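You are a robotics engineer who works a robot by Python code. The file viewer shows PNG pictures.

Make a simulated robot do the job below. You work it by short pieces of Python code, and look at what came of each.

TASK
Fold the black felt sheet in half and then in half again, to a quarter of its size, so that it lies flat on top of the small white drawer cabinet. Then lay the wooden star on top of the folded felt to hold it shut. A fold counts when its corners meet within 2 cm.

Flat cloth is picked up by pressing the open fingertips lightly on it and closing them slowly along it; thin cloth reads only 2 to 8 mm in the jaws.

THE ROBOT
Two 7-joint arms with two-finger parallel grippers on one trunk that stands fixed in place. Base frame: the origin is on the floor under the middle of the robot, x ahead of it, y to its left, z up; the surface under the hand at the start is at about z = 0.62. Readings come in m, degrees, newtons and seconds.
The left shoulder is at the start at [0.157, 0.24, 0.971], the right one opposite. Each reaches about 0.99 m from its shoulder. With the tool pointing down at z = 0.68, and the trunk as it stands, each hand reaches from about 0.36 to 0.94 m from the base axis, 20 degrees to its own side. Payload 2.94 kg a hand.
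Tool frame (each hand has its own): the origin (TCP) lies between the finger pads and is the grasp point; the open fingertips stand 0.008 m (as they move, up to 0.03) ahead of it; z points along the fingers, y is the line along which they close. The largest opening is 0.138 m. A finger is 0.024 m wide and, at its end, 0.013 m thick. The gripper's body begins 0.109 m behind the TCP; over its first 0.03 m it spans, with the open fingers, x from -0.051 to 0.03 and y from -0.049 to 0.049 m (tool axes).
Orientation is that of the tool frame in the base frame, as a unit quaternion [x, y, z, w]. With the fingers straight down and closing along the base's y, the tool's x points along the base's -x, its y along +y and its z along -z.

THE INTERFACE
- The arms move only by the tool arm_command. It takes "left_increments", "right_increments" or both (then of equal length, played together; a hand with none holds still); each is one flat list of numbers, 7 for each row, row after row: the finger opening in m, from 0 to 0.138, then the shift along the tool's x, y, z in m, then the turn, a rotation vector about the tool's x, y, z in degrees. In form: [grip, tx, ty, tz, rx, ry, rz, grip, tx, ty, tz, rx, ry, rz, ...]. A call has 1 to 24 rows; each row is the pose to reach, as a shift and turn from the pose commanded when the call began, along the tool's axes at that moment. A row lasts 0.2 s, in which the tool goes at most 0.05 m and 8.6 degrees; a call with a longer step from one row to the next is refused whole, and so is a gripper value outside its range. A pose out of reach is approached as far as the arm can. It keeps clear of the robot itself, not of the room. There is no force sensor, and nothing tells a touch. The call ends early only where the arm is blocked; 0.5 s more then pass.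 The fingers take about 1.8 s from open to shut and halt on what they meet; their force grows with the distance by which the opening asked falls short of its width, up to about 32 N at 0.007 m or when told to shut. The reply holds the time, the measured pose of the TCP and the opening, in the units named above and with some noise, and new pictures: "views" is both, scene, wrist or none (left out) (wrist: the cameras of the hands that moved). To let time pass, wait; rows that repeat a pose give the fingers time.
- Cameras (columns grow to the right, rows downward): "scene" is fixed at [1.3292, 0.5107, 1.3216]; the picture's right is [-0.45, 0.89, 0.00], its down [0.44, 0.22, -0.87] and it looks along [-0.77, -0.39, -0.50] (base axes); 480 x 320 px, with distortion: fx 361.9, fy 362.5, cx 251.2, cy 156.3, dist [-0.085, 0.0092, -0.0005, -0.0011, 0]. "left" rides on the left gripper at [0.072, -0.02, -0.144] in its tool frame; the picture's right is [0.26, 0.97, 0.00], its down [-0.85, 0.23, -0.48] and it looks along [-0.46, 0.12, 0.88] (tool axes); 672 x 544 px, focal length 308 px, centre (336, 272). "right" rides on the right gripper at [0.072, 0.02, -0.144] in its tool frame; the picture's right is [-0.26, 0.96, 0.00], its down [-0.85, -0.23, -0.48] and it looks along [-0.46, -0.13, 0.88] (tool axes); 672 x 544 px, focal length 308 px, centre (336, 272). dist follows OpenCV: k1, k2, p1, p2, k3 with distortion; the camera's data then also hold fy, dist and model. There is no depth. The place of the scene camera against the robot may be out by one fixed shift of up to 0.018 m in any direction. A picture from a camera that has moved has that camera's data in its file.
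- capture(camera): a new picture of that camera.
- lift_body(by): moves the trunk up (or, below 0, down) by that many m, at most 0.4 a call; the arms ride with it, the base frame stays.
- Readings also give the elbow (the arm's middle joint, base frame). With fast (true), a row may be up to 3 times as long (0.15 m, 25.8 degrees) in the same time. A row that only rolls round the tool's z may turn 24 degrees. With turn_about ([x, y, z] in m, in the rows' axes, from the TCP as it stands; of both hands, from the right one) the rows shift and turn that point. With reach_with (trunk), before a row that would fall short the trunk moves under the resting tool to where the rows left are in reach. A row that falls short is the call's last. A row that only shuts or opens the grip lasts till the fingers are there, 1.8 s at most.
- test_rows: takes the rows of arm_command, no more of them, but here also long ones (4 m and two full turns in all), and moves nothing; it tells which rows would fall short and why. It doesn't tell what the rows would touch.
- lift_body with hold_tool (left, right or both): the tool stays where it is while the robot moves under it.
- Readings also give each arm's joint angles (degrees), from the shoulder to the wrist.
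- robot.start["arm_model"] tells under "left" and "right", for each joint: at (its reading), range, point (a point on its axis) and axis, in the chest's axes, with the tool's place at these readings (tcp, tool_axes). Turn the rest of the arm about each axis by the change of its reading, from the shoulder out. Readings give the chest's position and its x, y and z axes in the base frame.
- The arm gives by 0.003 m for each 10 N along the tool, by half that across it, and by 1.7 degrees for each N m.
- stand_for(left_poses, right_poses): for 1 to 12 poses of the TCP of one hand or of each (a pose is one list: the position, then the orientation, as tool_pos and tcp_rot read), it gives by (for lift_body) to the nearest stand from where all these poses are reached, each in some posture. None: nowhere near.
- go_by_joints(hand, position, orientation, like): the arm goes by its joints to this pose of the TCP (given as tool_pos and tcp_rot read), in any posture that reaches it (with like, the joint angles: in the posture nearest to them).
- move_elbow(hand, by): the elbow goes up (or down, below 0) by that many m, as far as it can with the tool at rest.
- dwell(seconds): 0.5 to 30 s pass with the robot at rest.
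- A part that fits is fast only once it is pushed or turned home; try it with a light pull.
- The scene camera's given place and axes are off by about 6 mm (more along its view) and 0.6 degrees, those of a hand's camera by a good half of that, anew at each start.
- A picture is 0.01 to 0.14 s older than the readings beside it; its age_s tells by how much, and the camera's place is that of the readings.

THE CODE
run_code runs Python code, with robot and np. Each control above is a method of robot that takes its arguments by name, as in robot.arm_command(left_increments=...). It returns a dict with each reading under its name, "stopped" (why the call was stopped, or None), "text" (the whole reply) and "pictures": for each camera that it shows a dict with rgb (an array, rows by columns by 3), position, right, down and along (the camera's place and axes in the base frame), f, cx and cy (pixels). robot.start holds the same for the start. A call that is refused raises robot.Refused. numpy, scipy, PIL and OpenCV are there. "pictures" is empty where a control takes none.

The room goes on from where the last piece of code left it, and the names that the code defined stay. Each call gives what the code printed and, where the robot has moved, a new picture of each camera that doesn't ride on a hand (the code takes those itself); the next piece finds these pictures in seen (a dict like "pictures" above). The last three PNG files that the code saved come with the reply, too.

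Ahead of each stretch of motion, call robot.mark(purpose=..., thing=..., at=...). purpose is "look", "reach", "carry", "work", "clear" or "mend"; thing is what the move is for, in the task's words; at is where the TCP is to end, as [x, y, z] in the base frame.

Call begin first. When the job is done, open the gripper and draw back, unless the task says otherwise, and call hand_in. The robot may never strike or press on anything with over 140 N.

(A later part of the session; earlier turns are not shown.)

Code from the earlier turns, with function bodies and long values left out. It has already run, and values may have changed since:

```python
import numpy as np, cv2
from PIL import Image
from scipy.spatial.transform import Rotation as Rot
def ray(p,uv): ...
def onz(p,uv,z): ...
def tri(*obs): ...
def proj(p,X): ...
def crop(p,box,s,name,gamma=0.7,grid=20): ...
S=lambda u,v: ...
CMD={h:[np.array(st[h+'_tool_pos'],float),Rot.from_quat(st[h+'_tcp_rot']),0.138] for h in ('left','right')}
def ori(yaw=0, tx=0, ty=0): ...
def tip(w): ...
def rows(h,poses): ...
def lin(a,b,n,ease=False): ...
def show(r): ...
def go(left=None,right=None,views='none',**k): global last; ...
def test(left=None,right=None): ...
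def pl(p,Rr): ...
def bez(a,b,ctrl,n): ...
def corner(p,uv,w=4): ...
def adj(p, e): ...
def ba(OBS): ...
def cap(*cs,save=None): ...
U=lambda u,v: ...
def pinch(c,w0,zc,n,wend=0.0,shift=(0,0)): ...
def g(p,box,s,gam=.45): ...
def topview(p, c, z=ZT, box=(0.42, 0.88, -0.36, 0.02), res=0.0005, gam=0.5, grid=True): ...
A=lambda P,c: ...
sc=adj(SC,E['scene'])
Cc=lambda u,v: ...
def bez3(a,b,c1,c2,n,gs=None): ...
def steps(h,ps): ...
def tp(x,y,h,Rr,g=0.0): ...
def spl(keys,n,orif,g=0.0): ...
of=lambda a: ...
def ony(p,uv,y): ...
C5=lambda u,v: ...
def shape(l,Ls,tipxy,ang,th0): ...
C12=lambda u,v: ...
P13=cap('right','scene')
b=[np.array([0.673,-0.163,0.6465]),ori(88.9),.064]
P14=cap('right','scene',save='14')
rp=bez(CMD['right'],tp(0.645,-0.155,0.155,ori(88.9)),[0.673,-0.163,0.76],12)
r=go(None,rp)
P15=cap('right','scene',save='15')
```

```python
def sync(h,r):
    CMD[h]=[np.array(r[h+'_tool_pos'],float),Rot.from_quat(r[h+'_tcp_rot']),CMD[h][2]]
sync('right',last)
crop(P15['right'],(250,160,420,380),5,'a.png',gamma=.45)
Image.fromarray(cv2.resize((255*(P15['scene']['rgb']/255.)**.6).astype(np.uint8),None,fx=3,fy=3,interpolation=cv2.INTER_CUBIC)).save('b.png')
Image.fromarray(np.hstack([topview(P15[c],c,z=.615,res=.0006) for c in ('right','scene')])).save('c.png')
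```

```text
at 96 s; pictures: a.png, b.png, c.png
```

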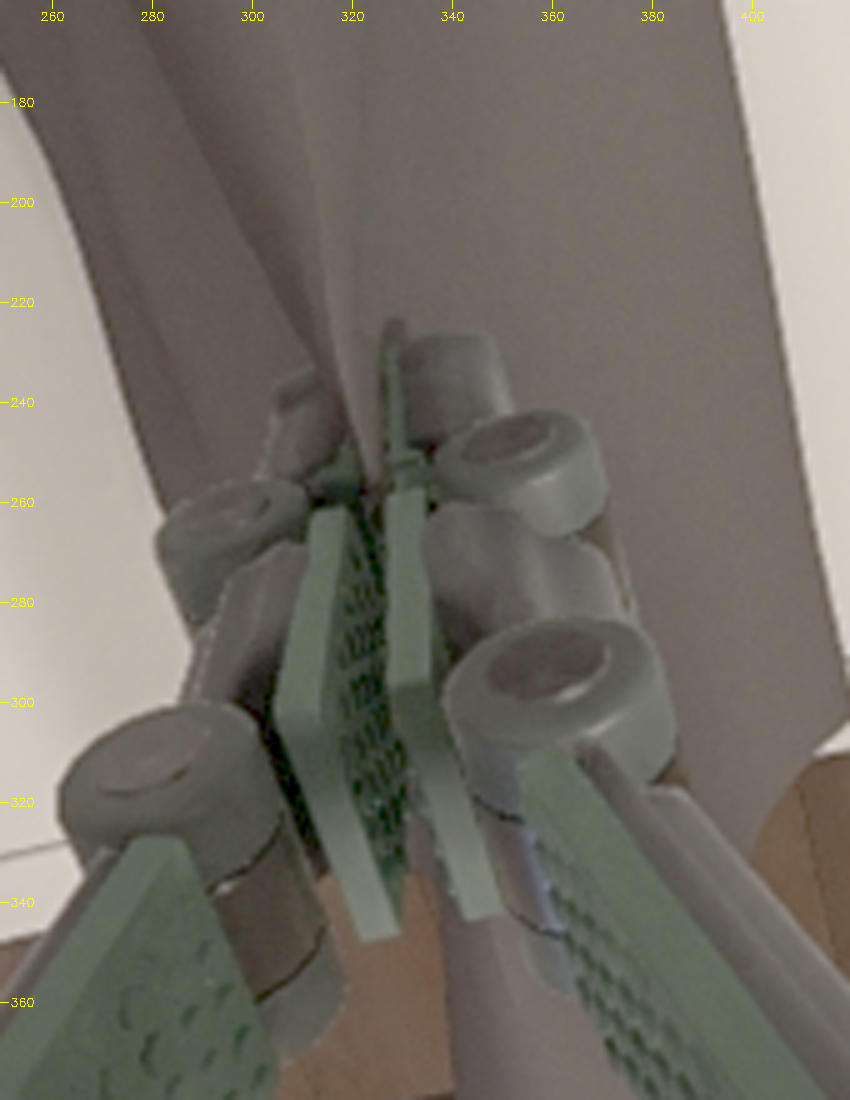

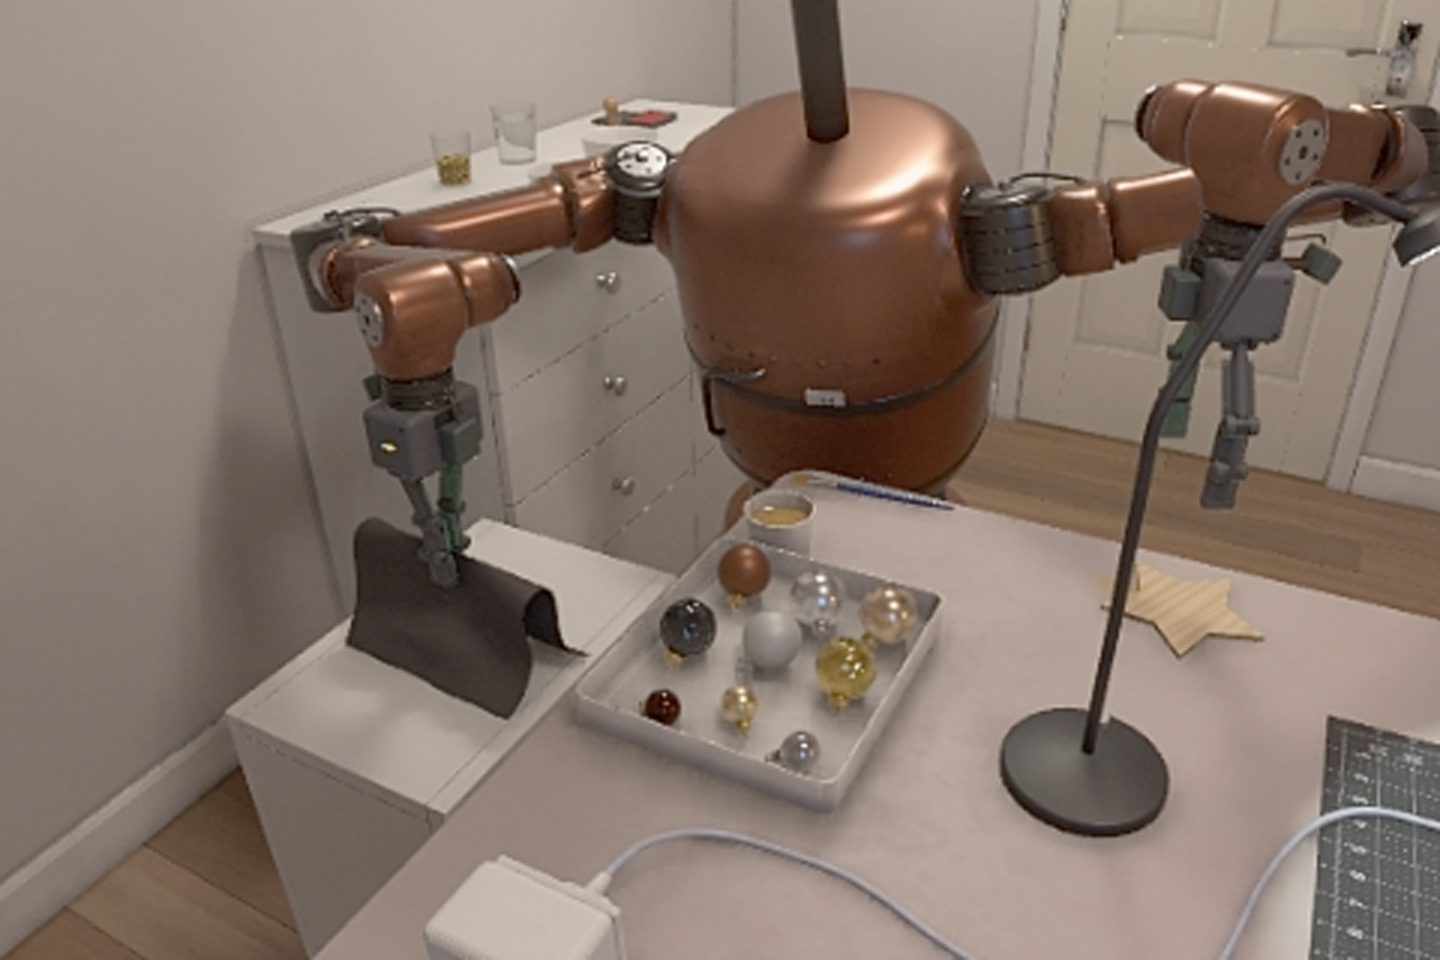

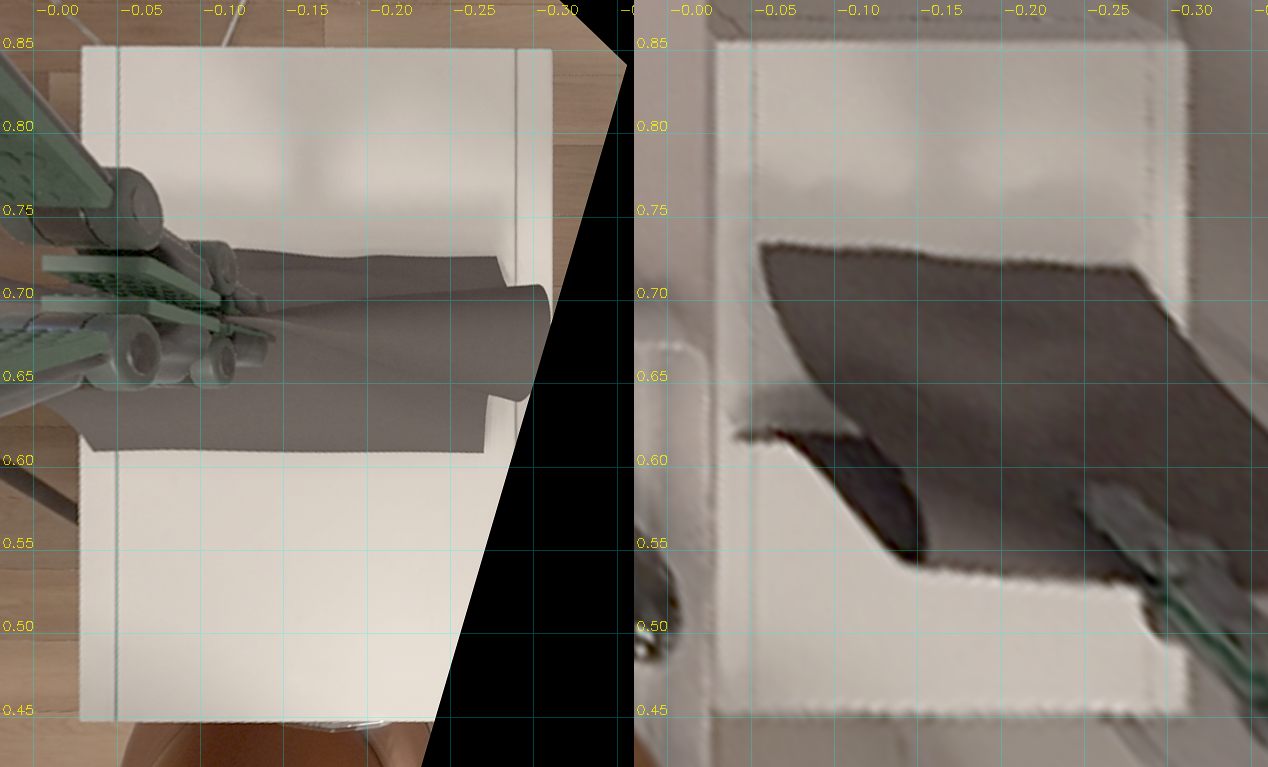

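```python
rp=lin(CMD['right'],tp(0.655,-0.158,0.15,ori(88.9)),10,True)
r=go(None,rp);print(r['chest position'])
if r['stopped']: sync('right',r)
P16=cap('right','scene',save='16')
```

```text
t 101.0 stopped stopped in row 4 (right hand): the arm was blocked; the commanded pose is now the measured one
left [0.4373 0.4814 0.9003] err [-2.7  1.4  0.3] rot err [-0.   0.2  0. ] grip 0.1096 J [109.2, 124.4, -67.4, 130.5, 120.4, -100.1, -30.4] elb [0.1043, 0.5906, 1.0808]
right [ 0.6654 -0.1597  0.7434] err [ 10.4  -1.7 -59.1] rot err [-0.3 -0.2 -0. ] grip 0.0071 J [87.8, 57.3, -54.4, 111.2, 89.1, -100.9, -16.8] elb [0.4671, -0.4545, 0.9355]
clock: 101.0
left_tool_pos: [0.4373, 0.4814, 0.9003]
left_tcp_rot: [0.537, 0.843, -0.001, -0.001]
left_grip_width: 0.1096
left_joint angles: [109.2, 124.4, -67.4, 130.5, 120.4, -100.1, -30.4]
left_elbow: [0.1043, 0.5906, 1.0808]
right_tool_pos: [0.6654, -0.1597, 0.7434]
right_tcp_rot: [-0.7, 0.714, -0.003, -0.001]
right_grip_width: 0.0071
right_joint angles: [87.8, 57.3, -54.4, 111.2, 89.1, -100.9, -16.8]
right_elbow: [0.4671, -0.4545, 0.9355]
right joints allow a turn about the tool's z of: [190.0, -150.0]
trunk travel left (down, up): [-0.125, 0.61]
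chest position: [0.1102, 0.0014, 0.954]
chest axes: [[0.9521, -0.0001, -0.3057], [0.0, 1.0, -0.0003], [0.3057, 0.0003, 0.9521]]
stopped in row 4 (right hand): the arm was blocked; the commanded pose is now the measured one
[0.1102, 0.0014, 0.954]
at 102 s; pictures: scene, right16.png, scene16.png
```

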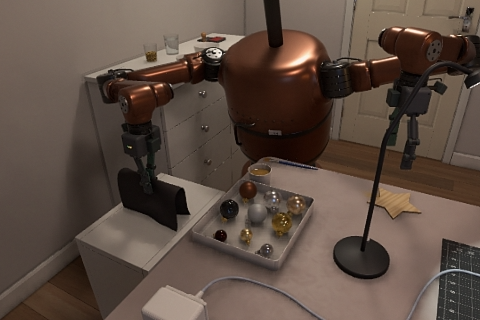

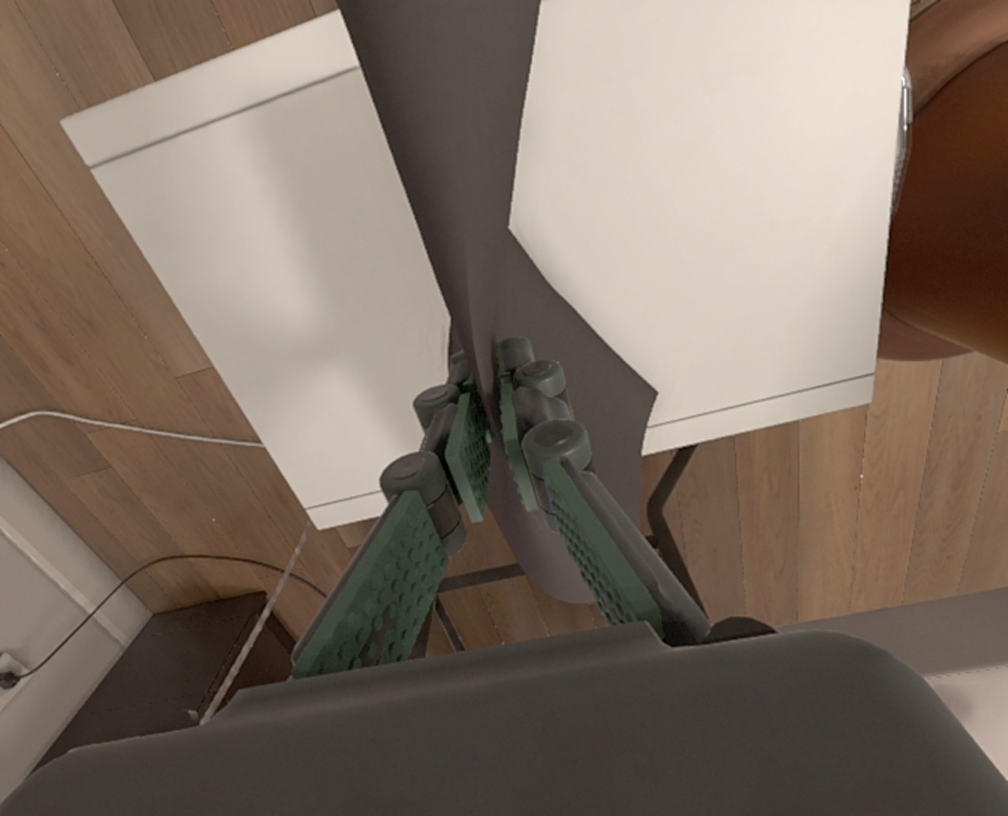

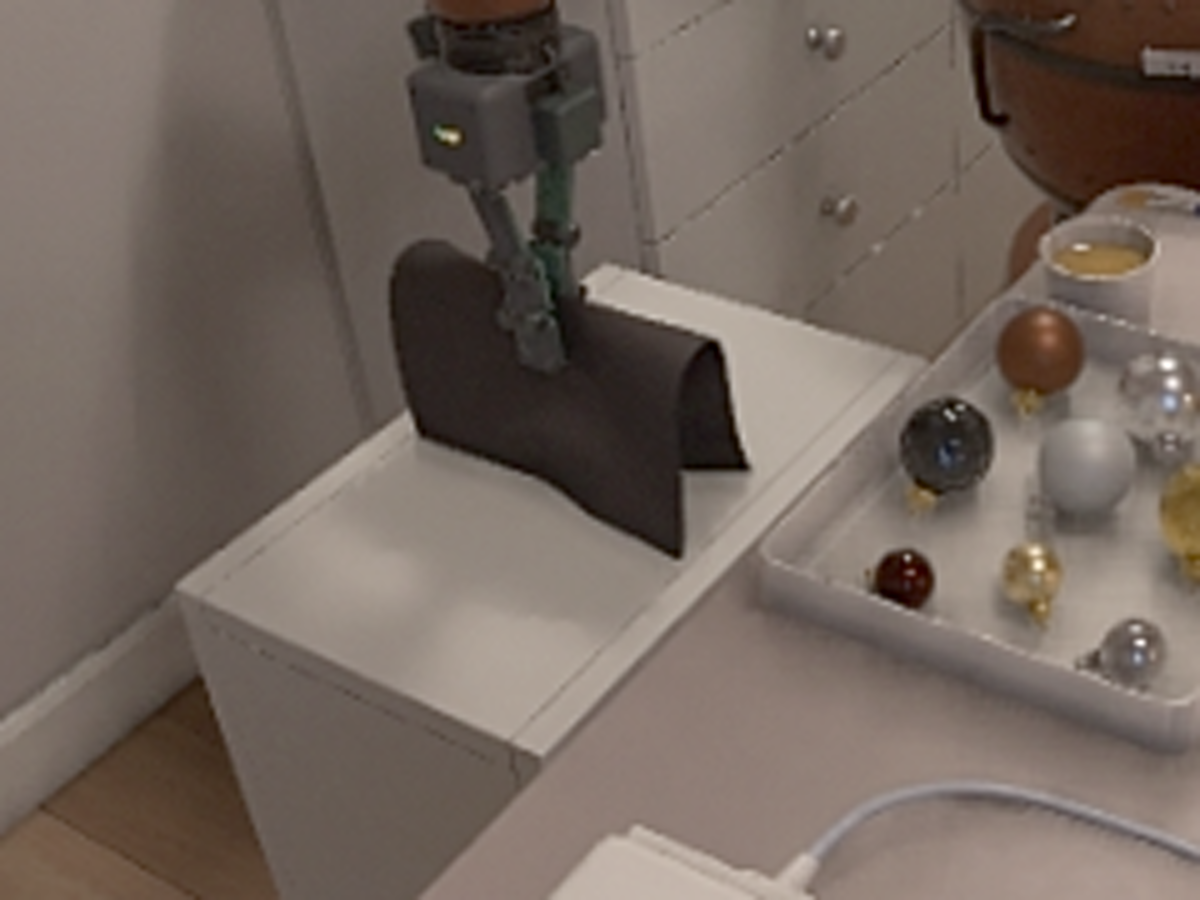

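```python
print('near-left corner',tri((A(P16,'right'),U(657,390)),(sc,C5(750,468))))
print('P15 near-left',tri((A(P15,'right'),U(632,455)),(sc,C5(780,491))))
for uv in [(420,435),(545,478),(682,557),(750,468),(684,468)]: print(uv,onz(sc,C5(*uv),0.616))
print([ony(sc,C5(*uv),-0.05) for uv in [(710,340),(682,557),(750,468)]],[ony(sc,C5(*uv),-0.275) for uv in [(420,240),(420,435)]])
Q=cap('right','scene')
crop(Q['right'],(200,0,480,420),3,'a.png',gamma=.4)
crop(Q['scene'],(100,150,210,245),11,'b.png',gamma=.35,grid=10)
```

```text
near-left corner (array([ 0.5882, -0.0776,  0.606 ]), [0.0072, 0.0072])
P15 near-left (array([ 0.613 , -0.0393,  0.6167]), [0.0042, 0.0042])
(420, 435) [ 0.6772 -0.2828  0.616 ]
(545, 478) [ 0.6742 -0.1799  0.616 ]
(682, 557) [ 0.6951 -0.0576  0.616 ]
(750, 468) [ 0.607  -0.0702  0.616 ]
(684, 468) [ 0.626  -0.1076  0.616 ]
[array([ 0.6551, -0.05  ,  0.7492]), array([ 0.7036, -0.05  ,  0.6256]), array([ 0.6321, -0.05  ,  0.6409])] [array([ 0.6511, -0.275 ,  0.7525]), array([ 0.6836, -0.275 ,  0.623 ])]
at 105 s; pictures: a.png, b.png
```

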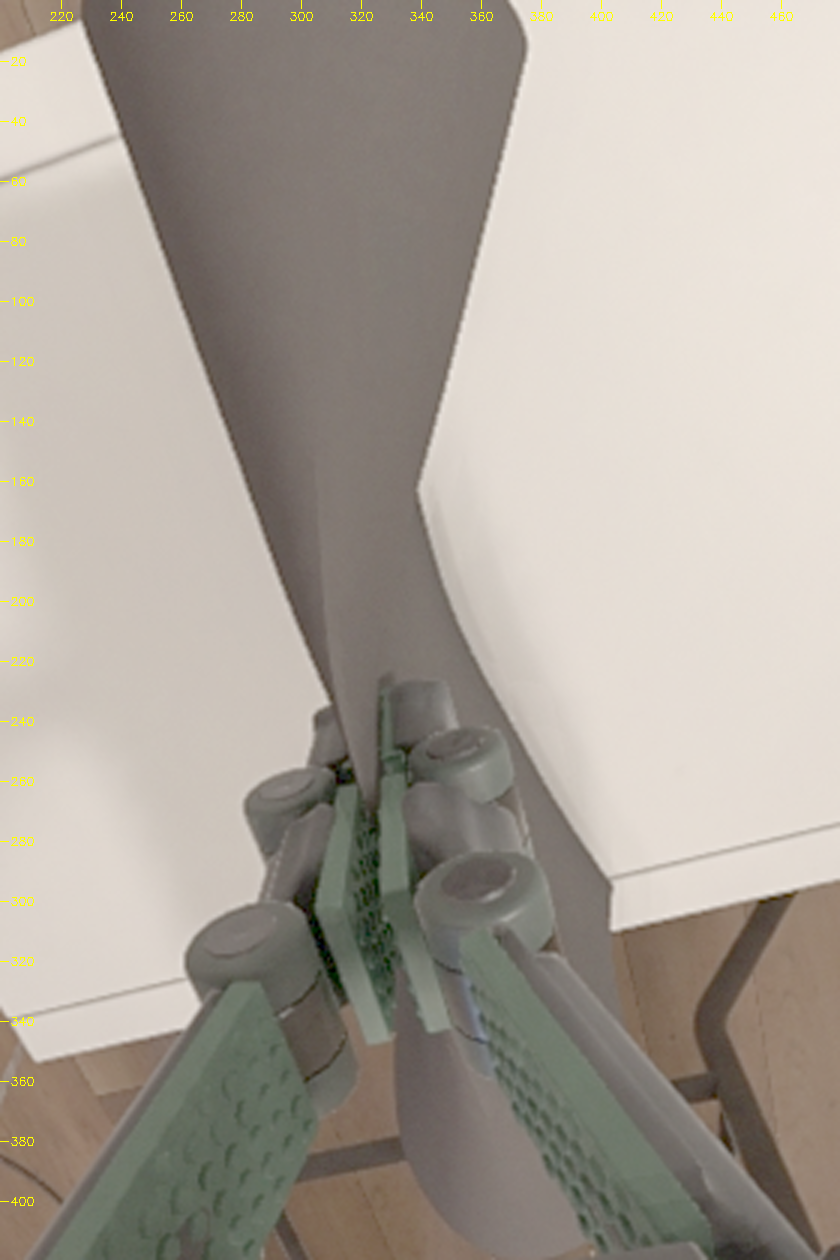

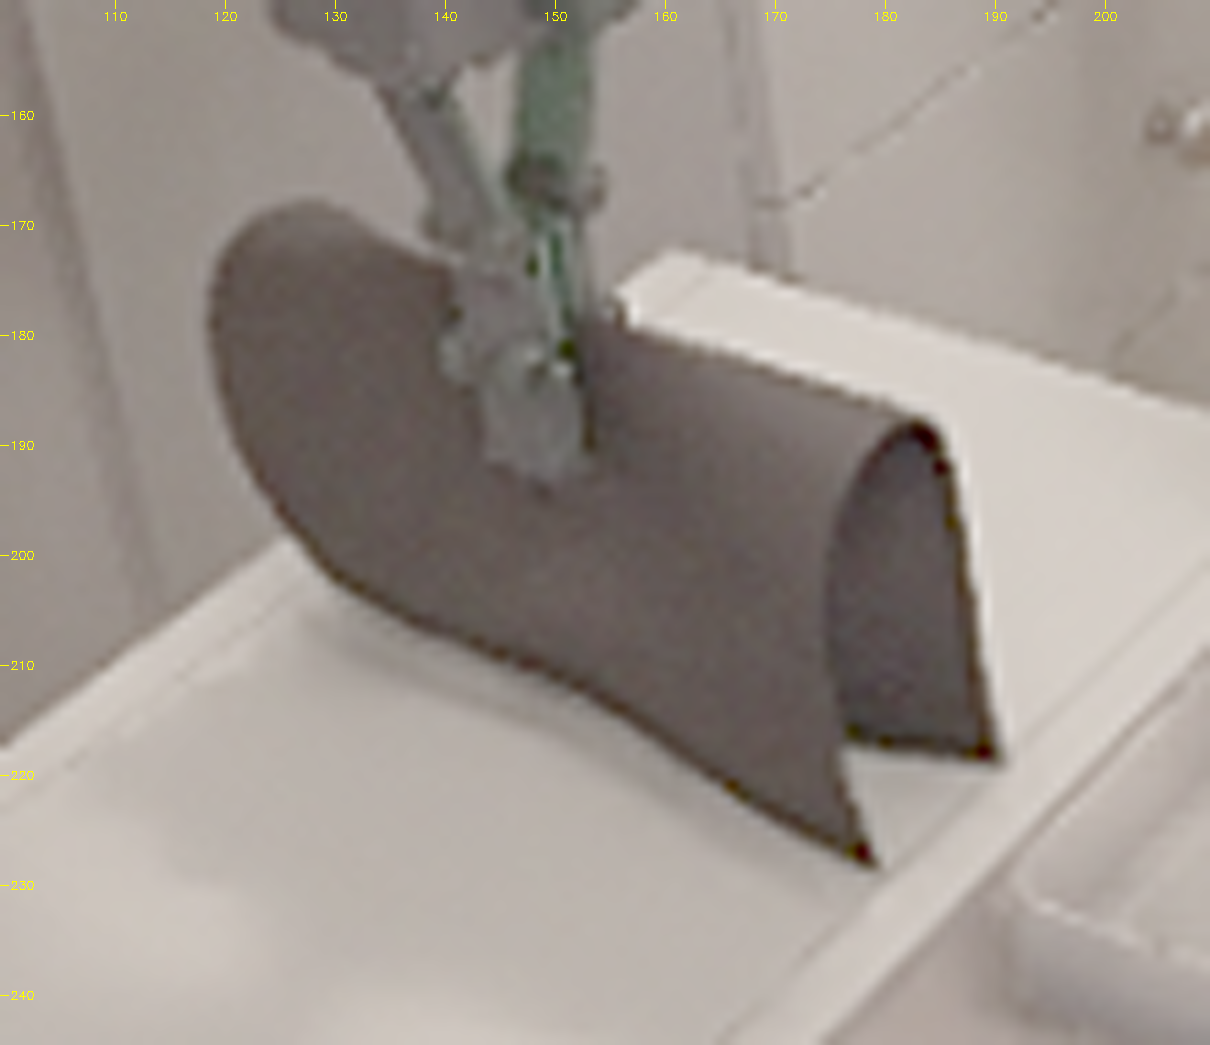

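```python
robot.mark(purpose='mend',thing='black felt sheet: ease the squeeze',at=list(map(float,CMD['right'][0])))
c=CMD['right']
r=go(None,[[c[0],c[1],0.006]]*2)
if r['stopped']: sync('right',r)
P17=cap('right','scene',save='17')
```

```text
t 106.7 stopped None
left [0.4374 0.4814 0.9003] err [-2.6  1.4  0.3] rot err [-0.   0.2  0. ] grip 0.1096 J [109.2, 124.4, -67.4, 130.5, 120.4, -100.1, -30.4] elb [0.1043, 0.5906, 1.0808]
right [ 0.6651 -0.1601  0.7439] err [-0.3 -0.4  0.5] rot err [-0.1 -0.1  0. ] grip 0.0056 J [87.9, 57.3, -54.4, 111.3, 89.1, -101.0, -16.8] elb [0.4684, -0.4516, 0.9377]
at 107 s; pictures: scene, right17.png, scene17.png
```

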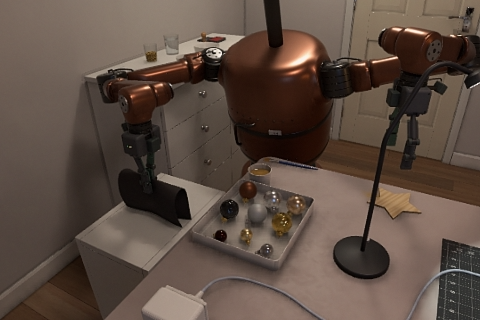

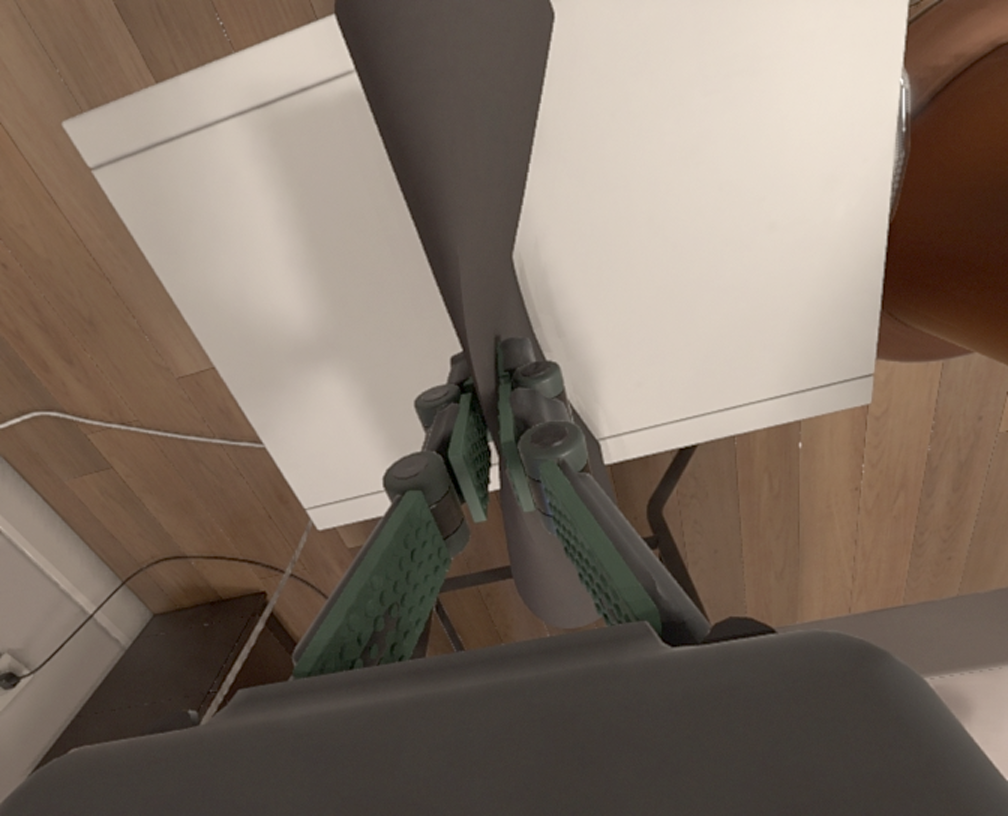

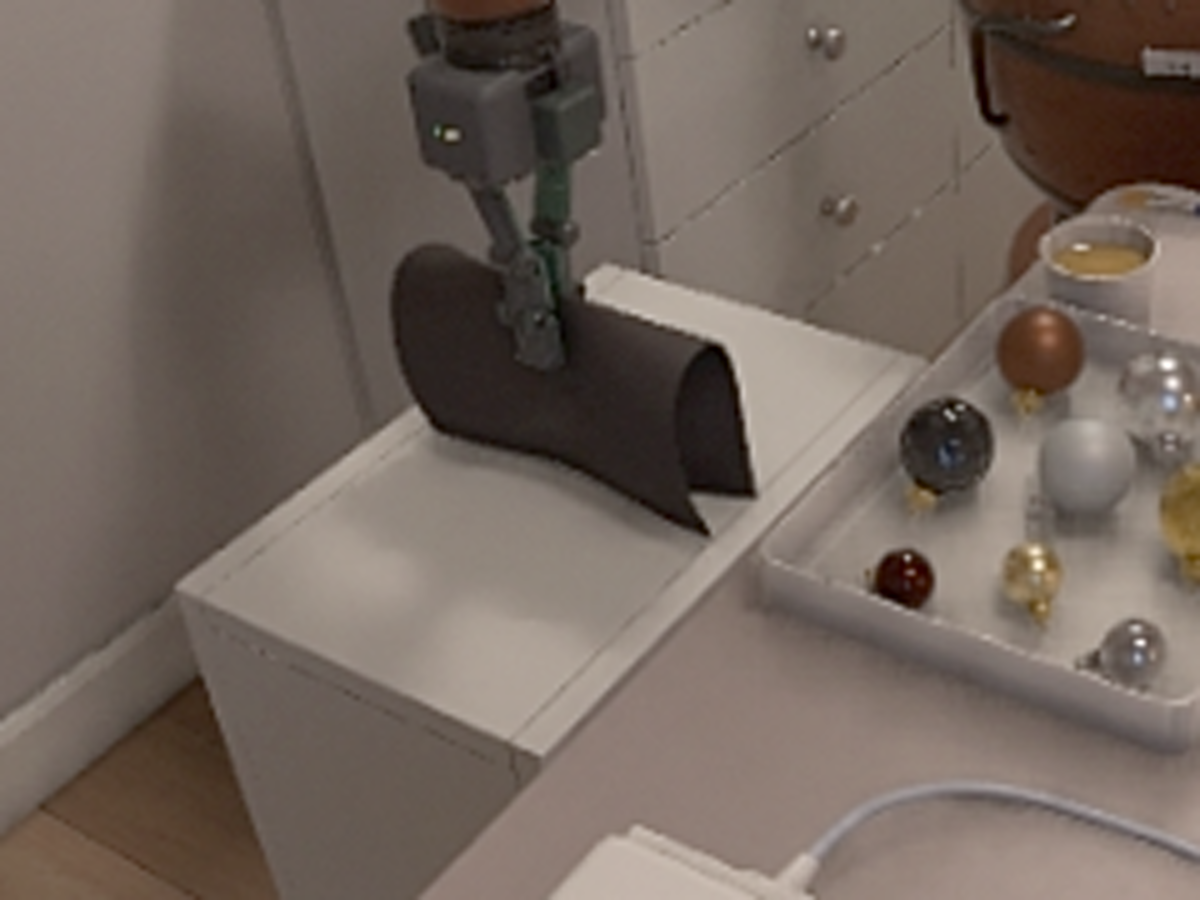

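```python
Q=cap('right');print('change',np.abs(cv2.GaussianBlur(Q['right']['rgb'],(5,5),0).astype(int)-cv2.GaussianBlur(P17['right']['rgb'],(5,5),0)).max())
robot.mark(purpose='work',thing='fold the black felt sheet in half',at=[0.655,-0.155,0.775])
rp=lin(CMD['right'],tp(0.658,-0.157,0.122,ori(84),0.006),7,True)
r=go(None,rp)
if r['stopped']: sync('right',r)
P18=cap('right','scene',save='18')
```

```text
change 173
t 109.5 stopped None
left [0.4373 0.4815 0.9003] err [-2.7  1.5  0.3] rot err [-0.   0.2  0. ] grip 0.1096 J [109.2, 124.4, -67.3, 130.5, 120.5, -100.2, -30.4] elb [0.1091, 0.5968, 1.0821]
right [ 0.6574 -0.1586  0.7756] err [-0.6 -1.6  1.1] rot err [ 0.1 -0.1  0.2] grip 0.0056 J [92.3, 59.3, -55.4, 112.2, 93.8, -100.9, -10.8] elb [0.4674, -0.4527, 0.9632]
at 110 s; pictures: scene, right18.png, scene18.png
```

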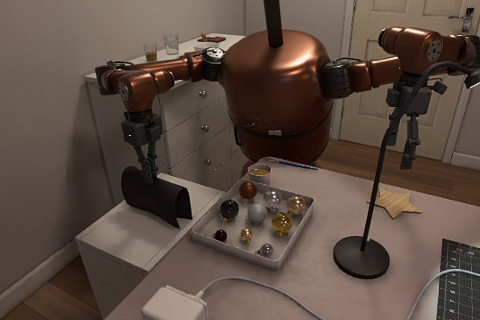

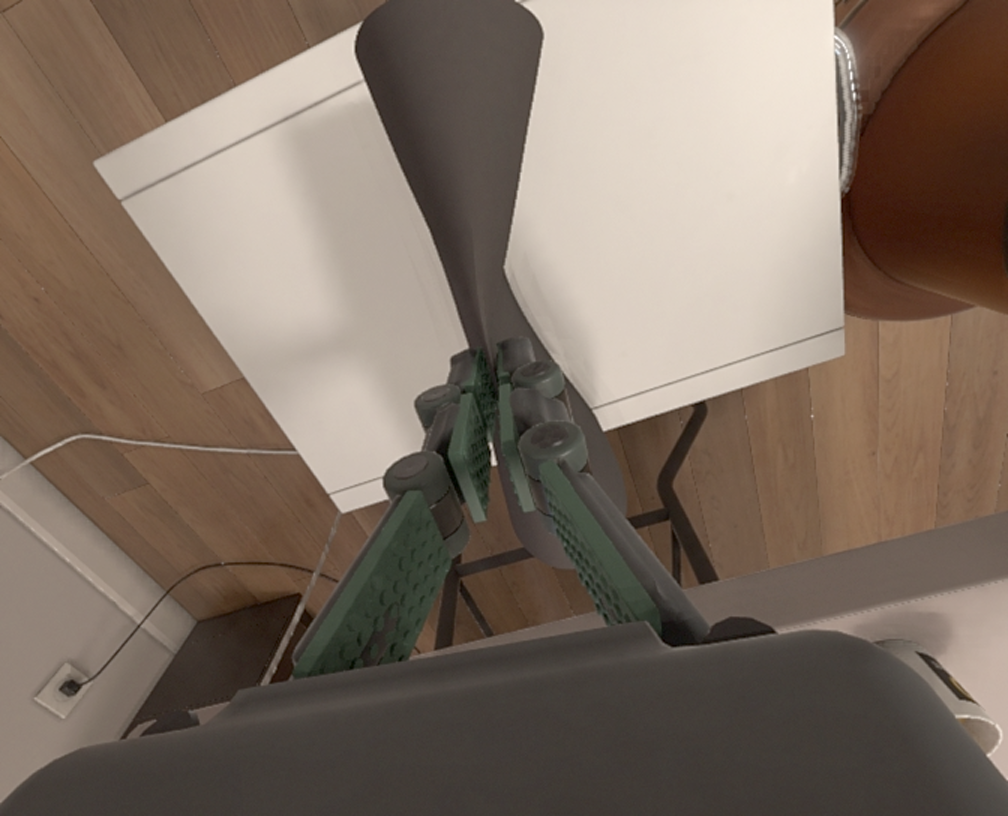

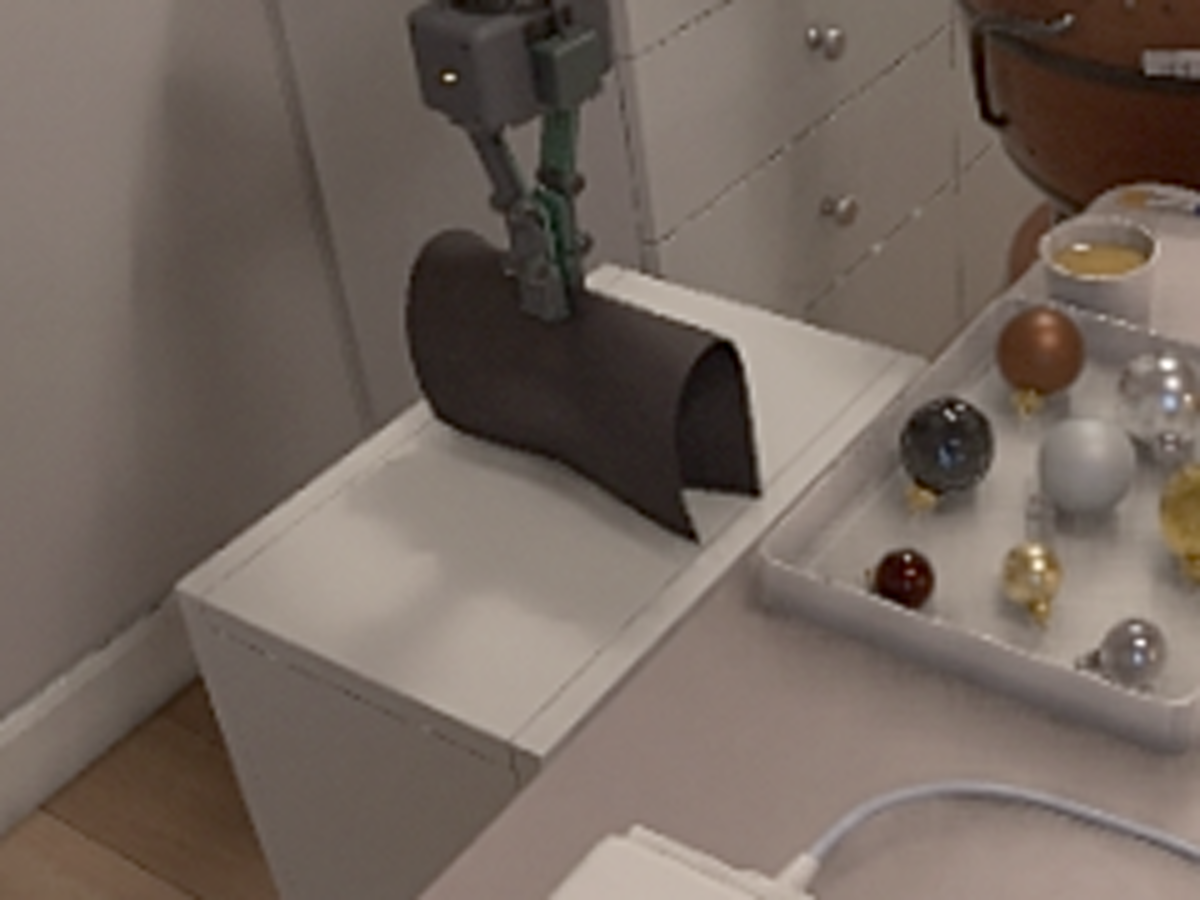

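```python
robot.mark(purpose='mend',thing='black felt sheet: firm the grip on its ridge',at=[0.658,-0.157,0.765])
a=tp(0.658,-0.157,0.110,ori(84),0.006)
rp=lin(CMD['right'],a,3)+[[a[0],a[1],0.0028]]
r=go(None,rp)
if r['stopped']: sync('right',r)
P19=cap('right','scene',save='19')
crop(P19['right'],(250,160,420,380),5,'a.png',gamma=.45)
```

```text
t 111.8 stopped None
left [0.4374 0.4814 0.9002] err [-2.6  1.4  0.2] rot err [-0.   0.2  0. ] grip 0.1096 J [109.1, 124.4, -67.5, 130.5, 120.3, -100.0, -30.4] elb [0.1064, 0.5964, 1.083]
right [ 0.6572 -0.1568  0.763 ] err [-0.8  0.2  0.5] rot err [0.  0.  0.2] grip 0.0029 J [91.7, 59.2, -56.8, 112.3, 92.9, -99.5, -11.0] elb [0.467, -0.4552, 0.9622]
at 112 s; pictures: scene, right19.png, scene19.png, a.png
```

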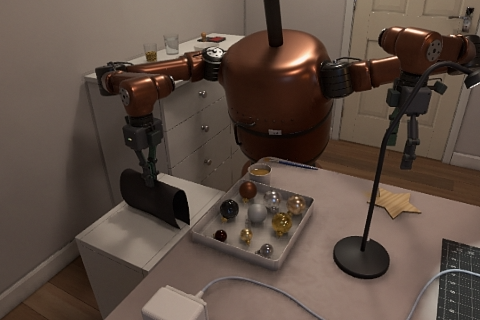

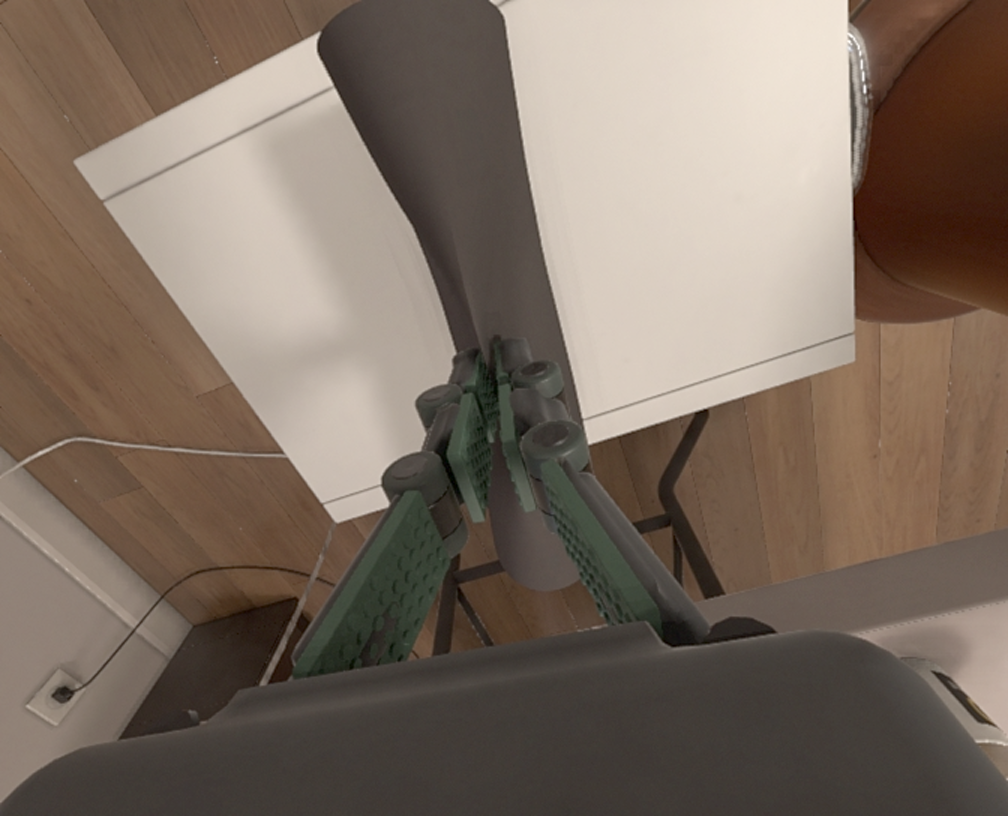

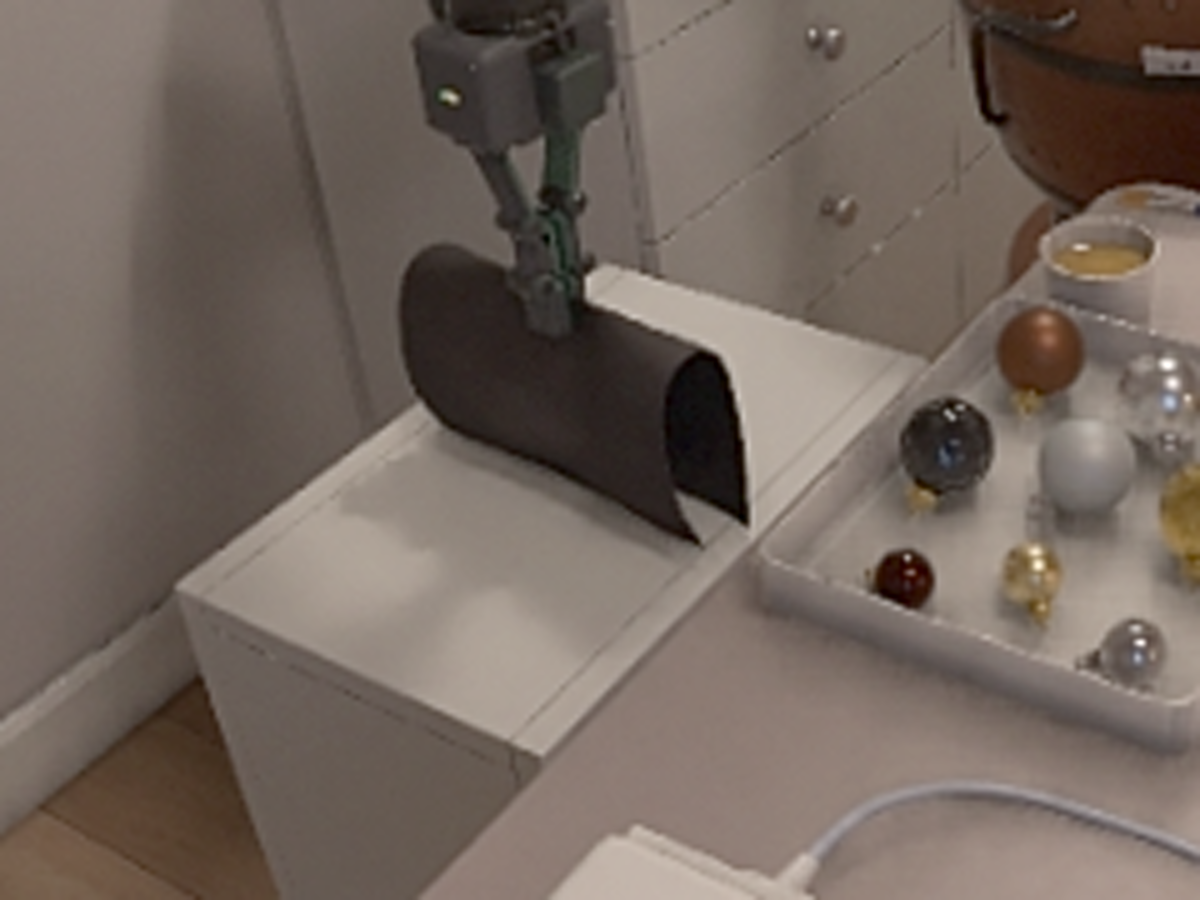

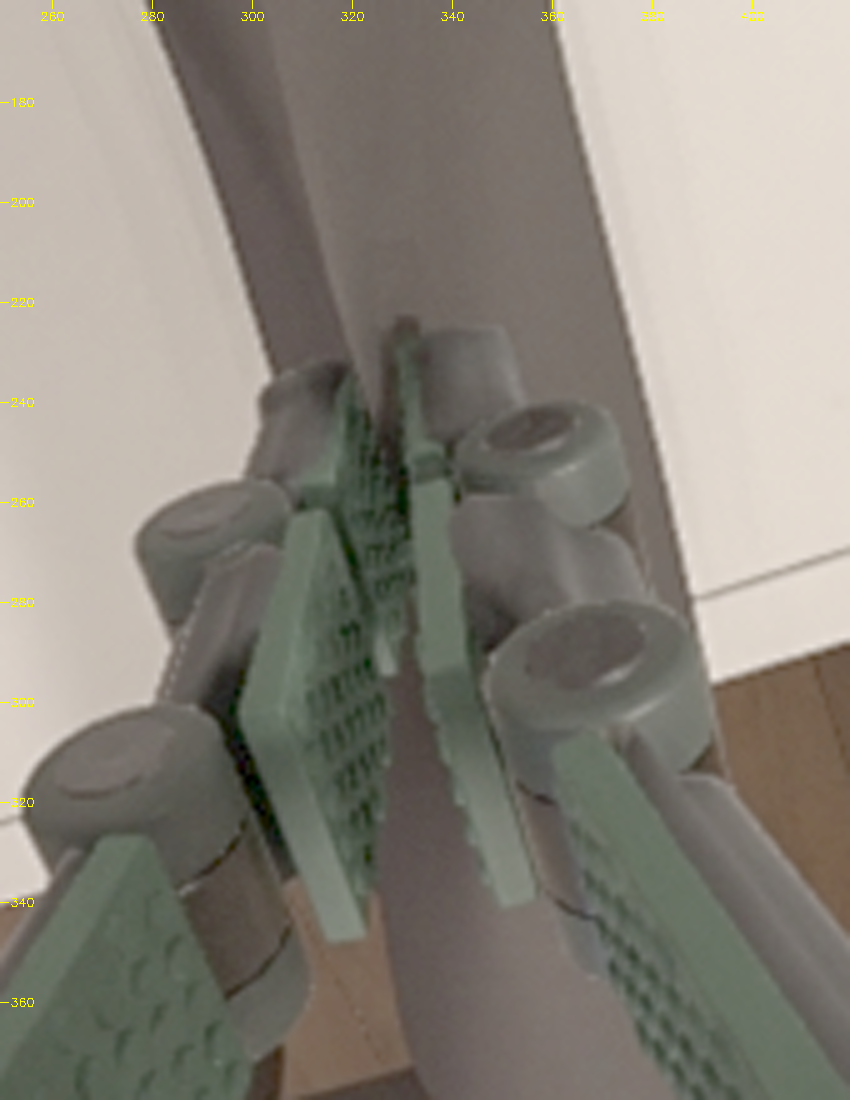

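```python
P20=cap('right','scene',save='20')
crop(P20['right'],(250,160,420,380),5,'a.png',gamma=.45)
for tl in (0,10,20,30):
    print(tl);test(None,[tp(0.62,-0.16,0.10,of(tl/3)),tp(0.57,-0.165,0.065,of(tl*.7)),tp(0.535,-0.17,0.03,of(tl)),tp(0.50,-0.17,0.05,of(tl))])
    test(None,[tp(0.70,-0.16,0.10,of(-tl/3)),tp(0.75,-0.165,0.065,of(-tl*.7)),tp(0.785,-0.17,0.03,of(-tl)),tp(0.82,-0.17,0.05,of(-tl))])
```

```text
0
every row is in reach
every row is in reach
10
right hand would fall short: row 4 (row 4: joint 4, 6 at its end (1 is at the shoulder); short by 0.042 m and 0.0 degrees; another posture of the arm reaches the last pose; with reach_with the robot looks for a place from which the rows are in reach)
every row is in reach
20
right hand would fall short: row 3, 4 (row 3: joint 4, 6 at its end (1 is at the shoulder); short by 0.041 m and 5.0 degrees; another posture of the arm reaches the last pose; with reach_with the robot looks for a place from which the rows are in reach)
right hand would fall short: row 4 (row 4: the arm is stretched; short by 0.035 m and 0.0 degrees; the last pose is in reach with the trunk moved by -0.1 m; with reach_with the robot looks for a place from which the rows are in reach)
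30
right hand would fall short: row 2, 3, 4 (row 2: joint 4, 6 at its end (1 is at the shoulder); short by 0.012 m and 2.0 degrees; another posture of the arm reaches the last pose; with reach_with the robot looks for a place from which the rows are in reach)
right hand would fall short: row 3, 4 (row 3: joint 6 at its end (1 is at the shoulder); short by 0.031 m and 4.0 degrees; no clear posture reaches the last pose from here; with reach_with the robot looks for a place from which the rows are in reach)
at 115 s; pictures: scene, right20.png, scene20.png, a.png
```

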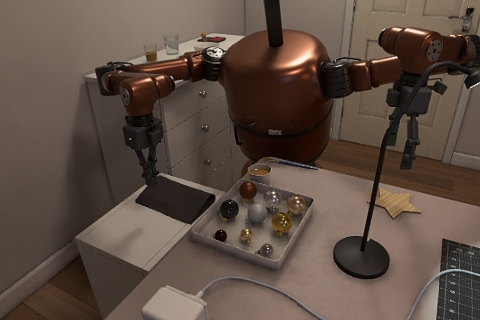

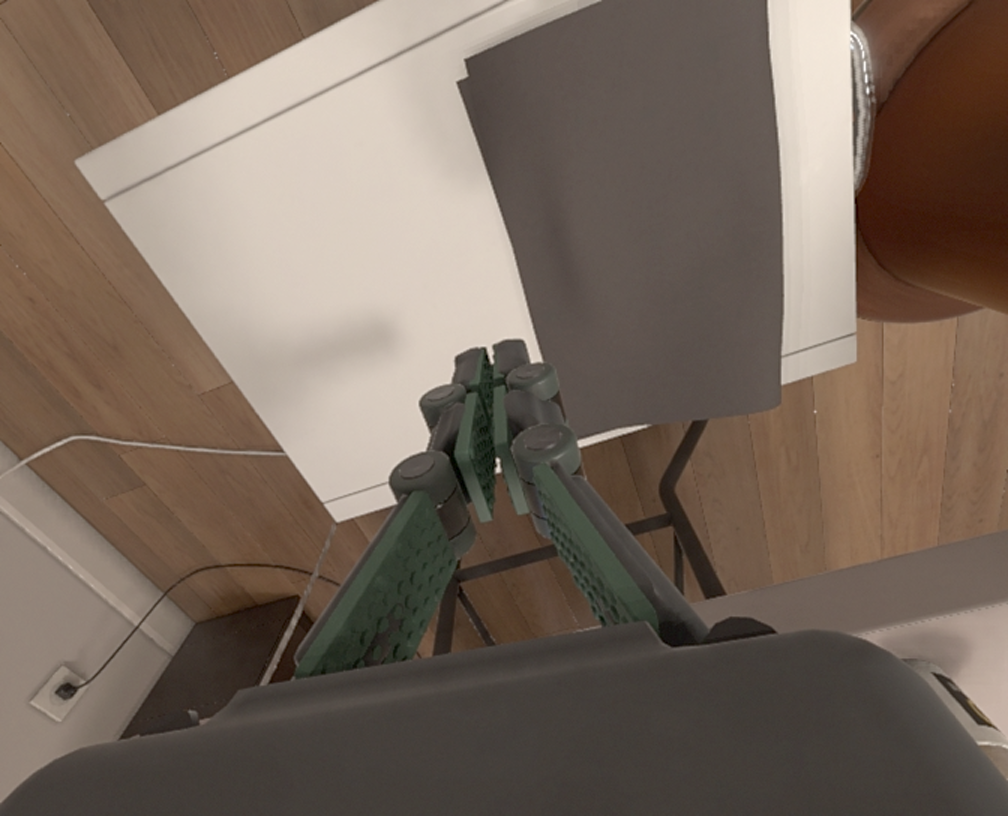

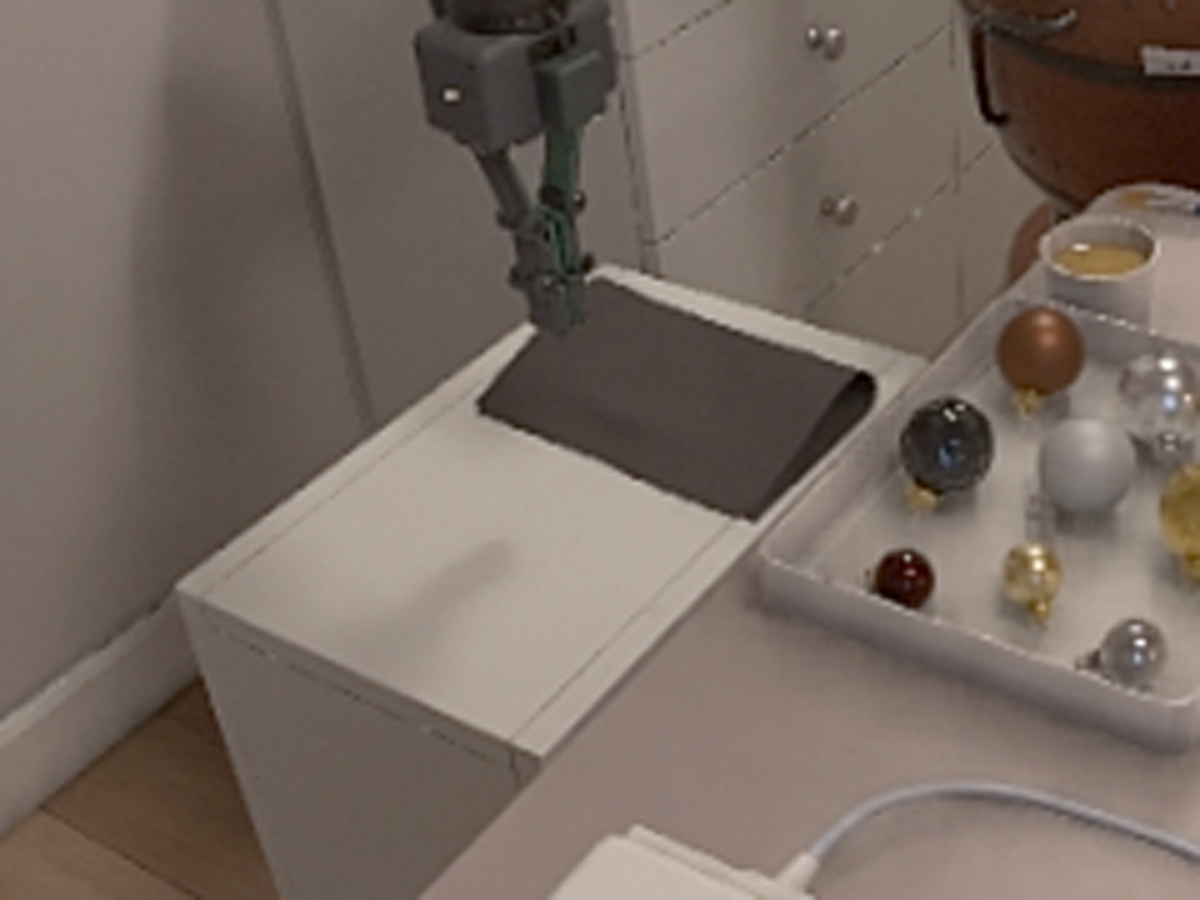

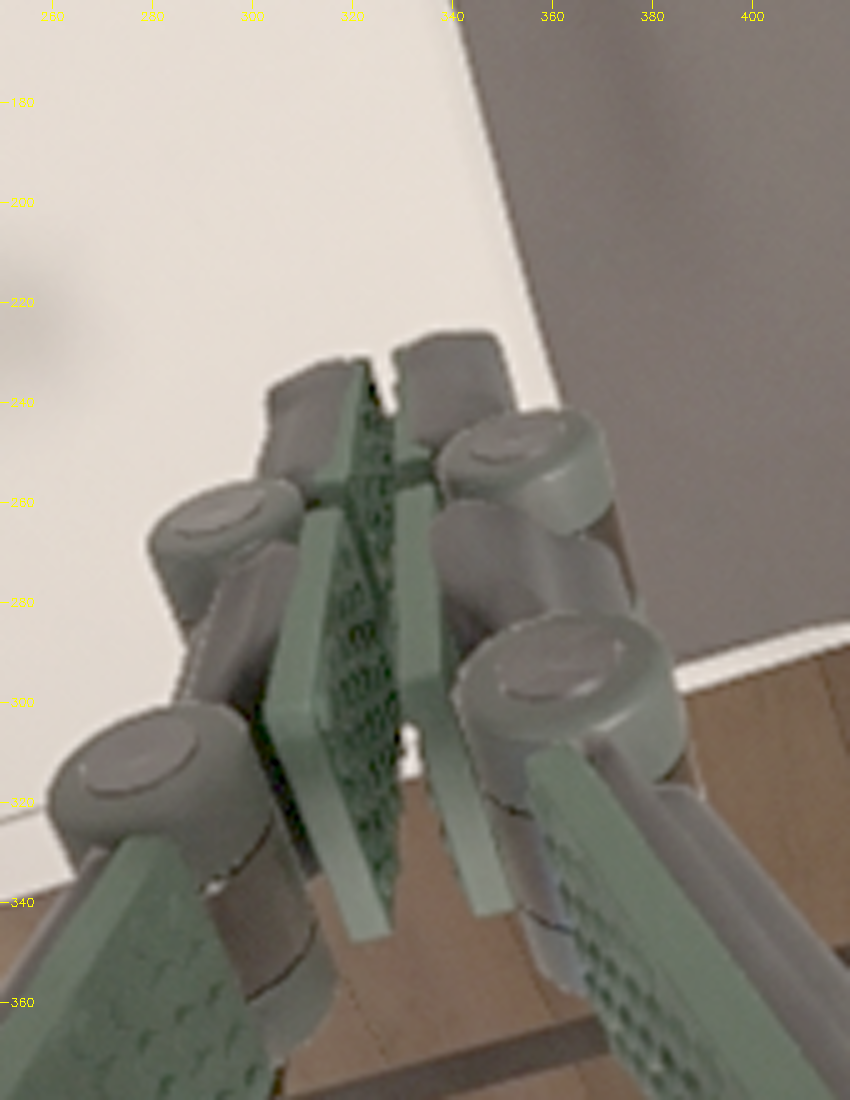

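```python
P21=cap('right','scene')
Image.fromarray(np.hstack([topview(P21[c],c,z=.617,res=.0004,box=(0.44,0.74,-0.33,0.0),gam=.4) for c in ('right','scene')])).save('a.png')
crop(P21['scene'],(125,165,230,235),12,'b.png',gamma=.35,grid=5)
crop(P21['right'],(280,0,560,320),4,'c.png',gamma=.4)
```

```text
at 115 s; pictures: a.png, b.png, c.png
```

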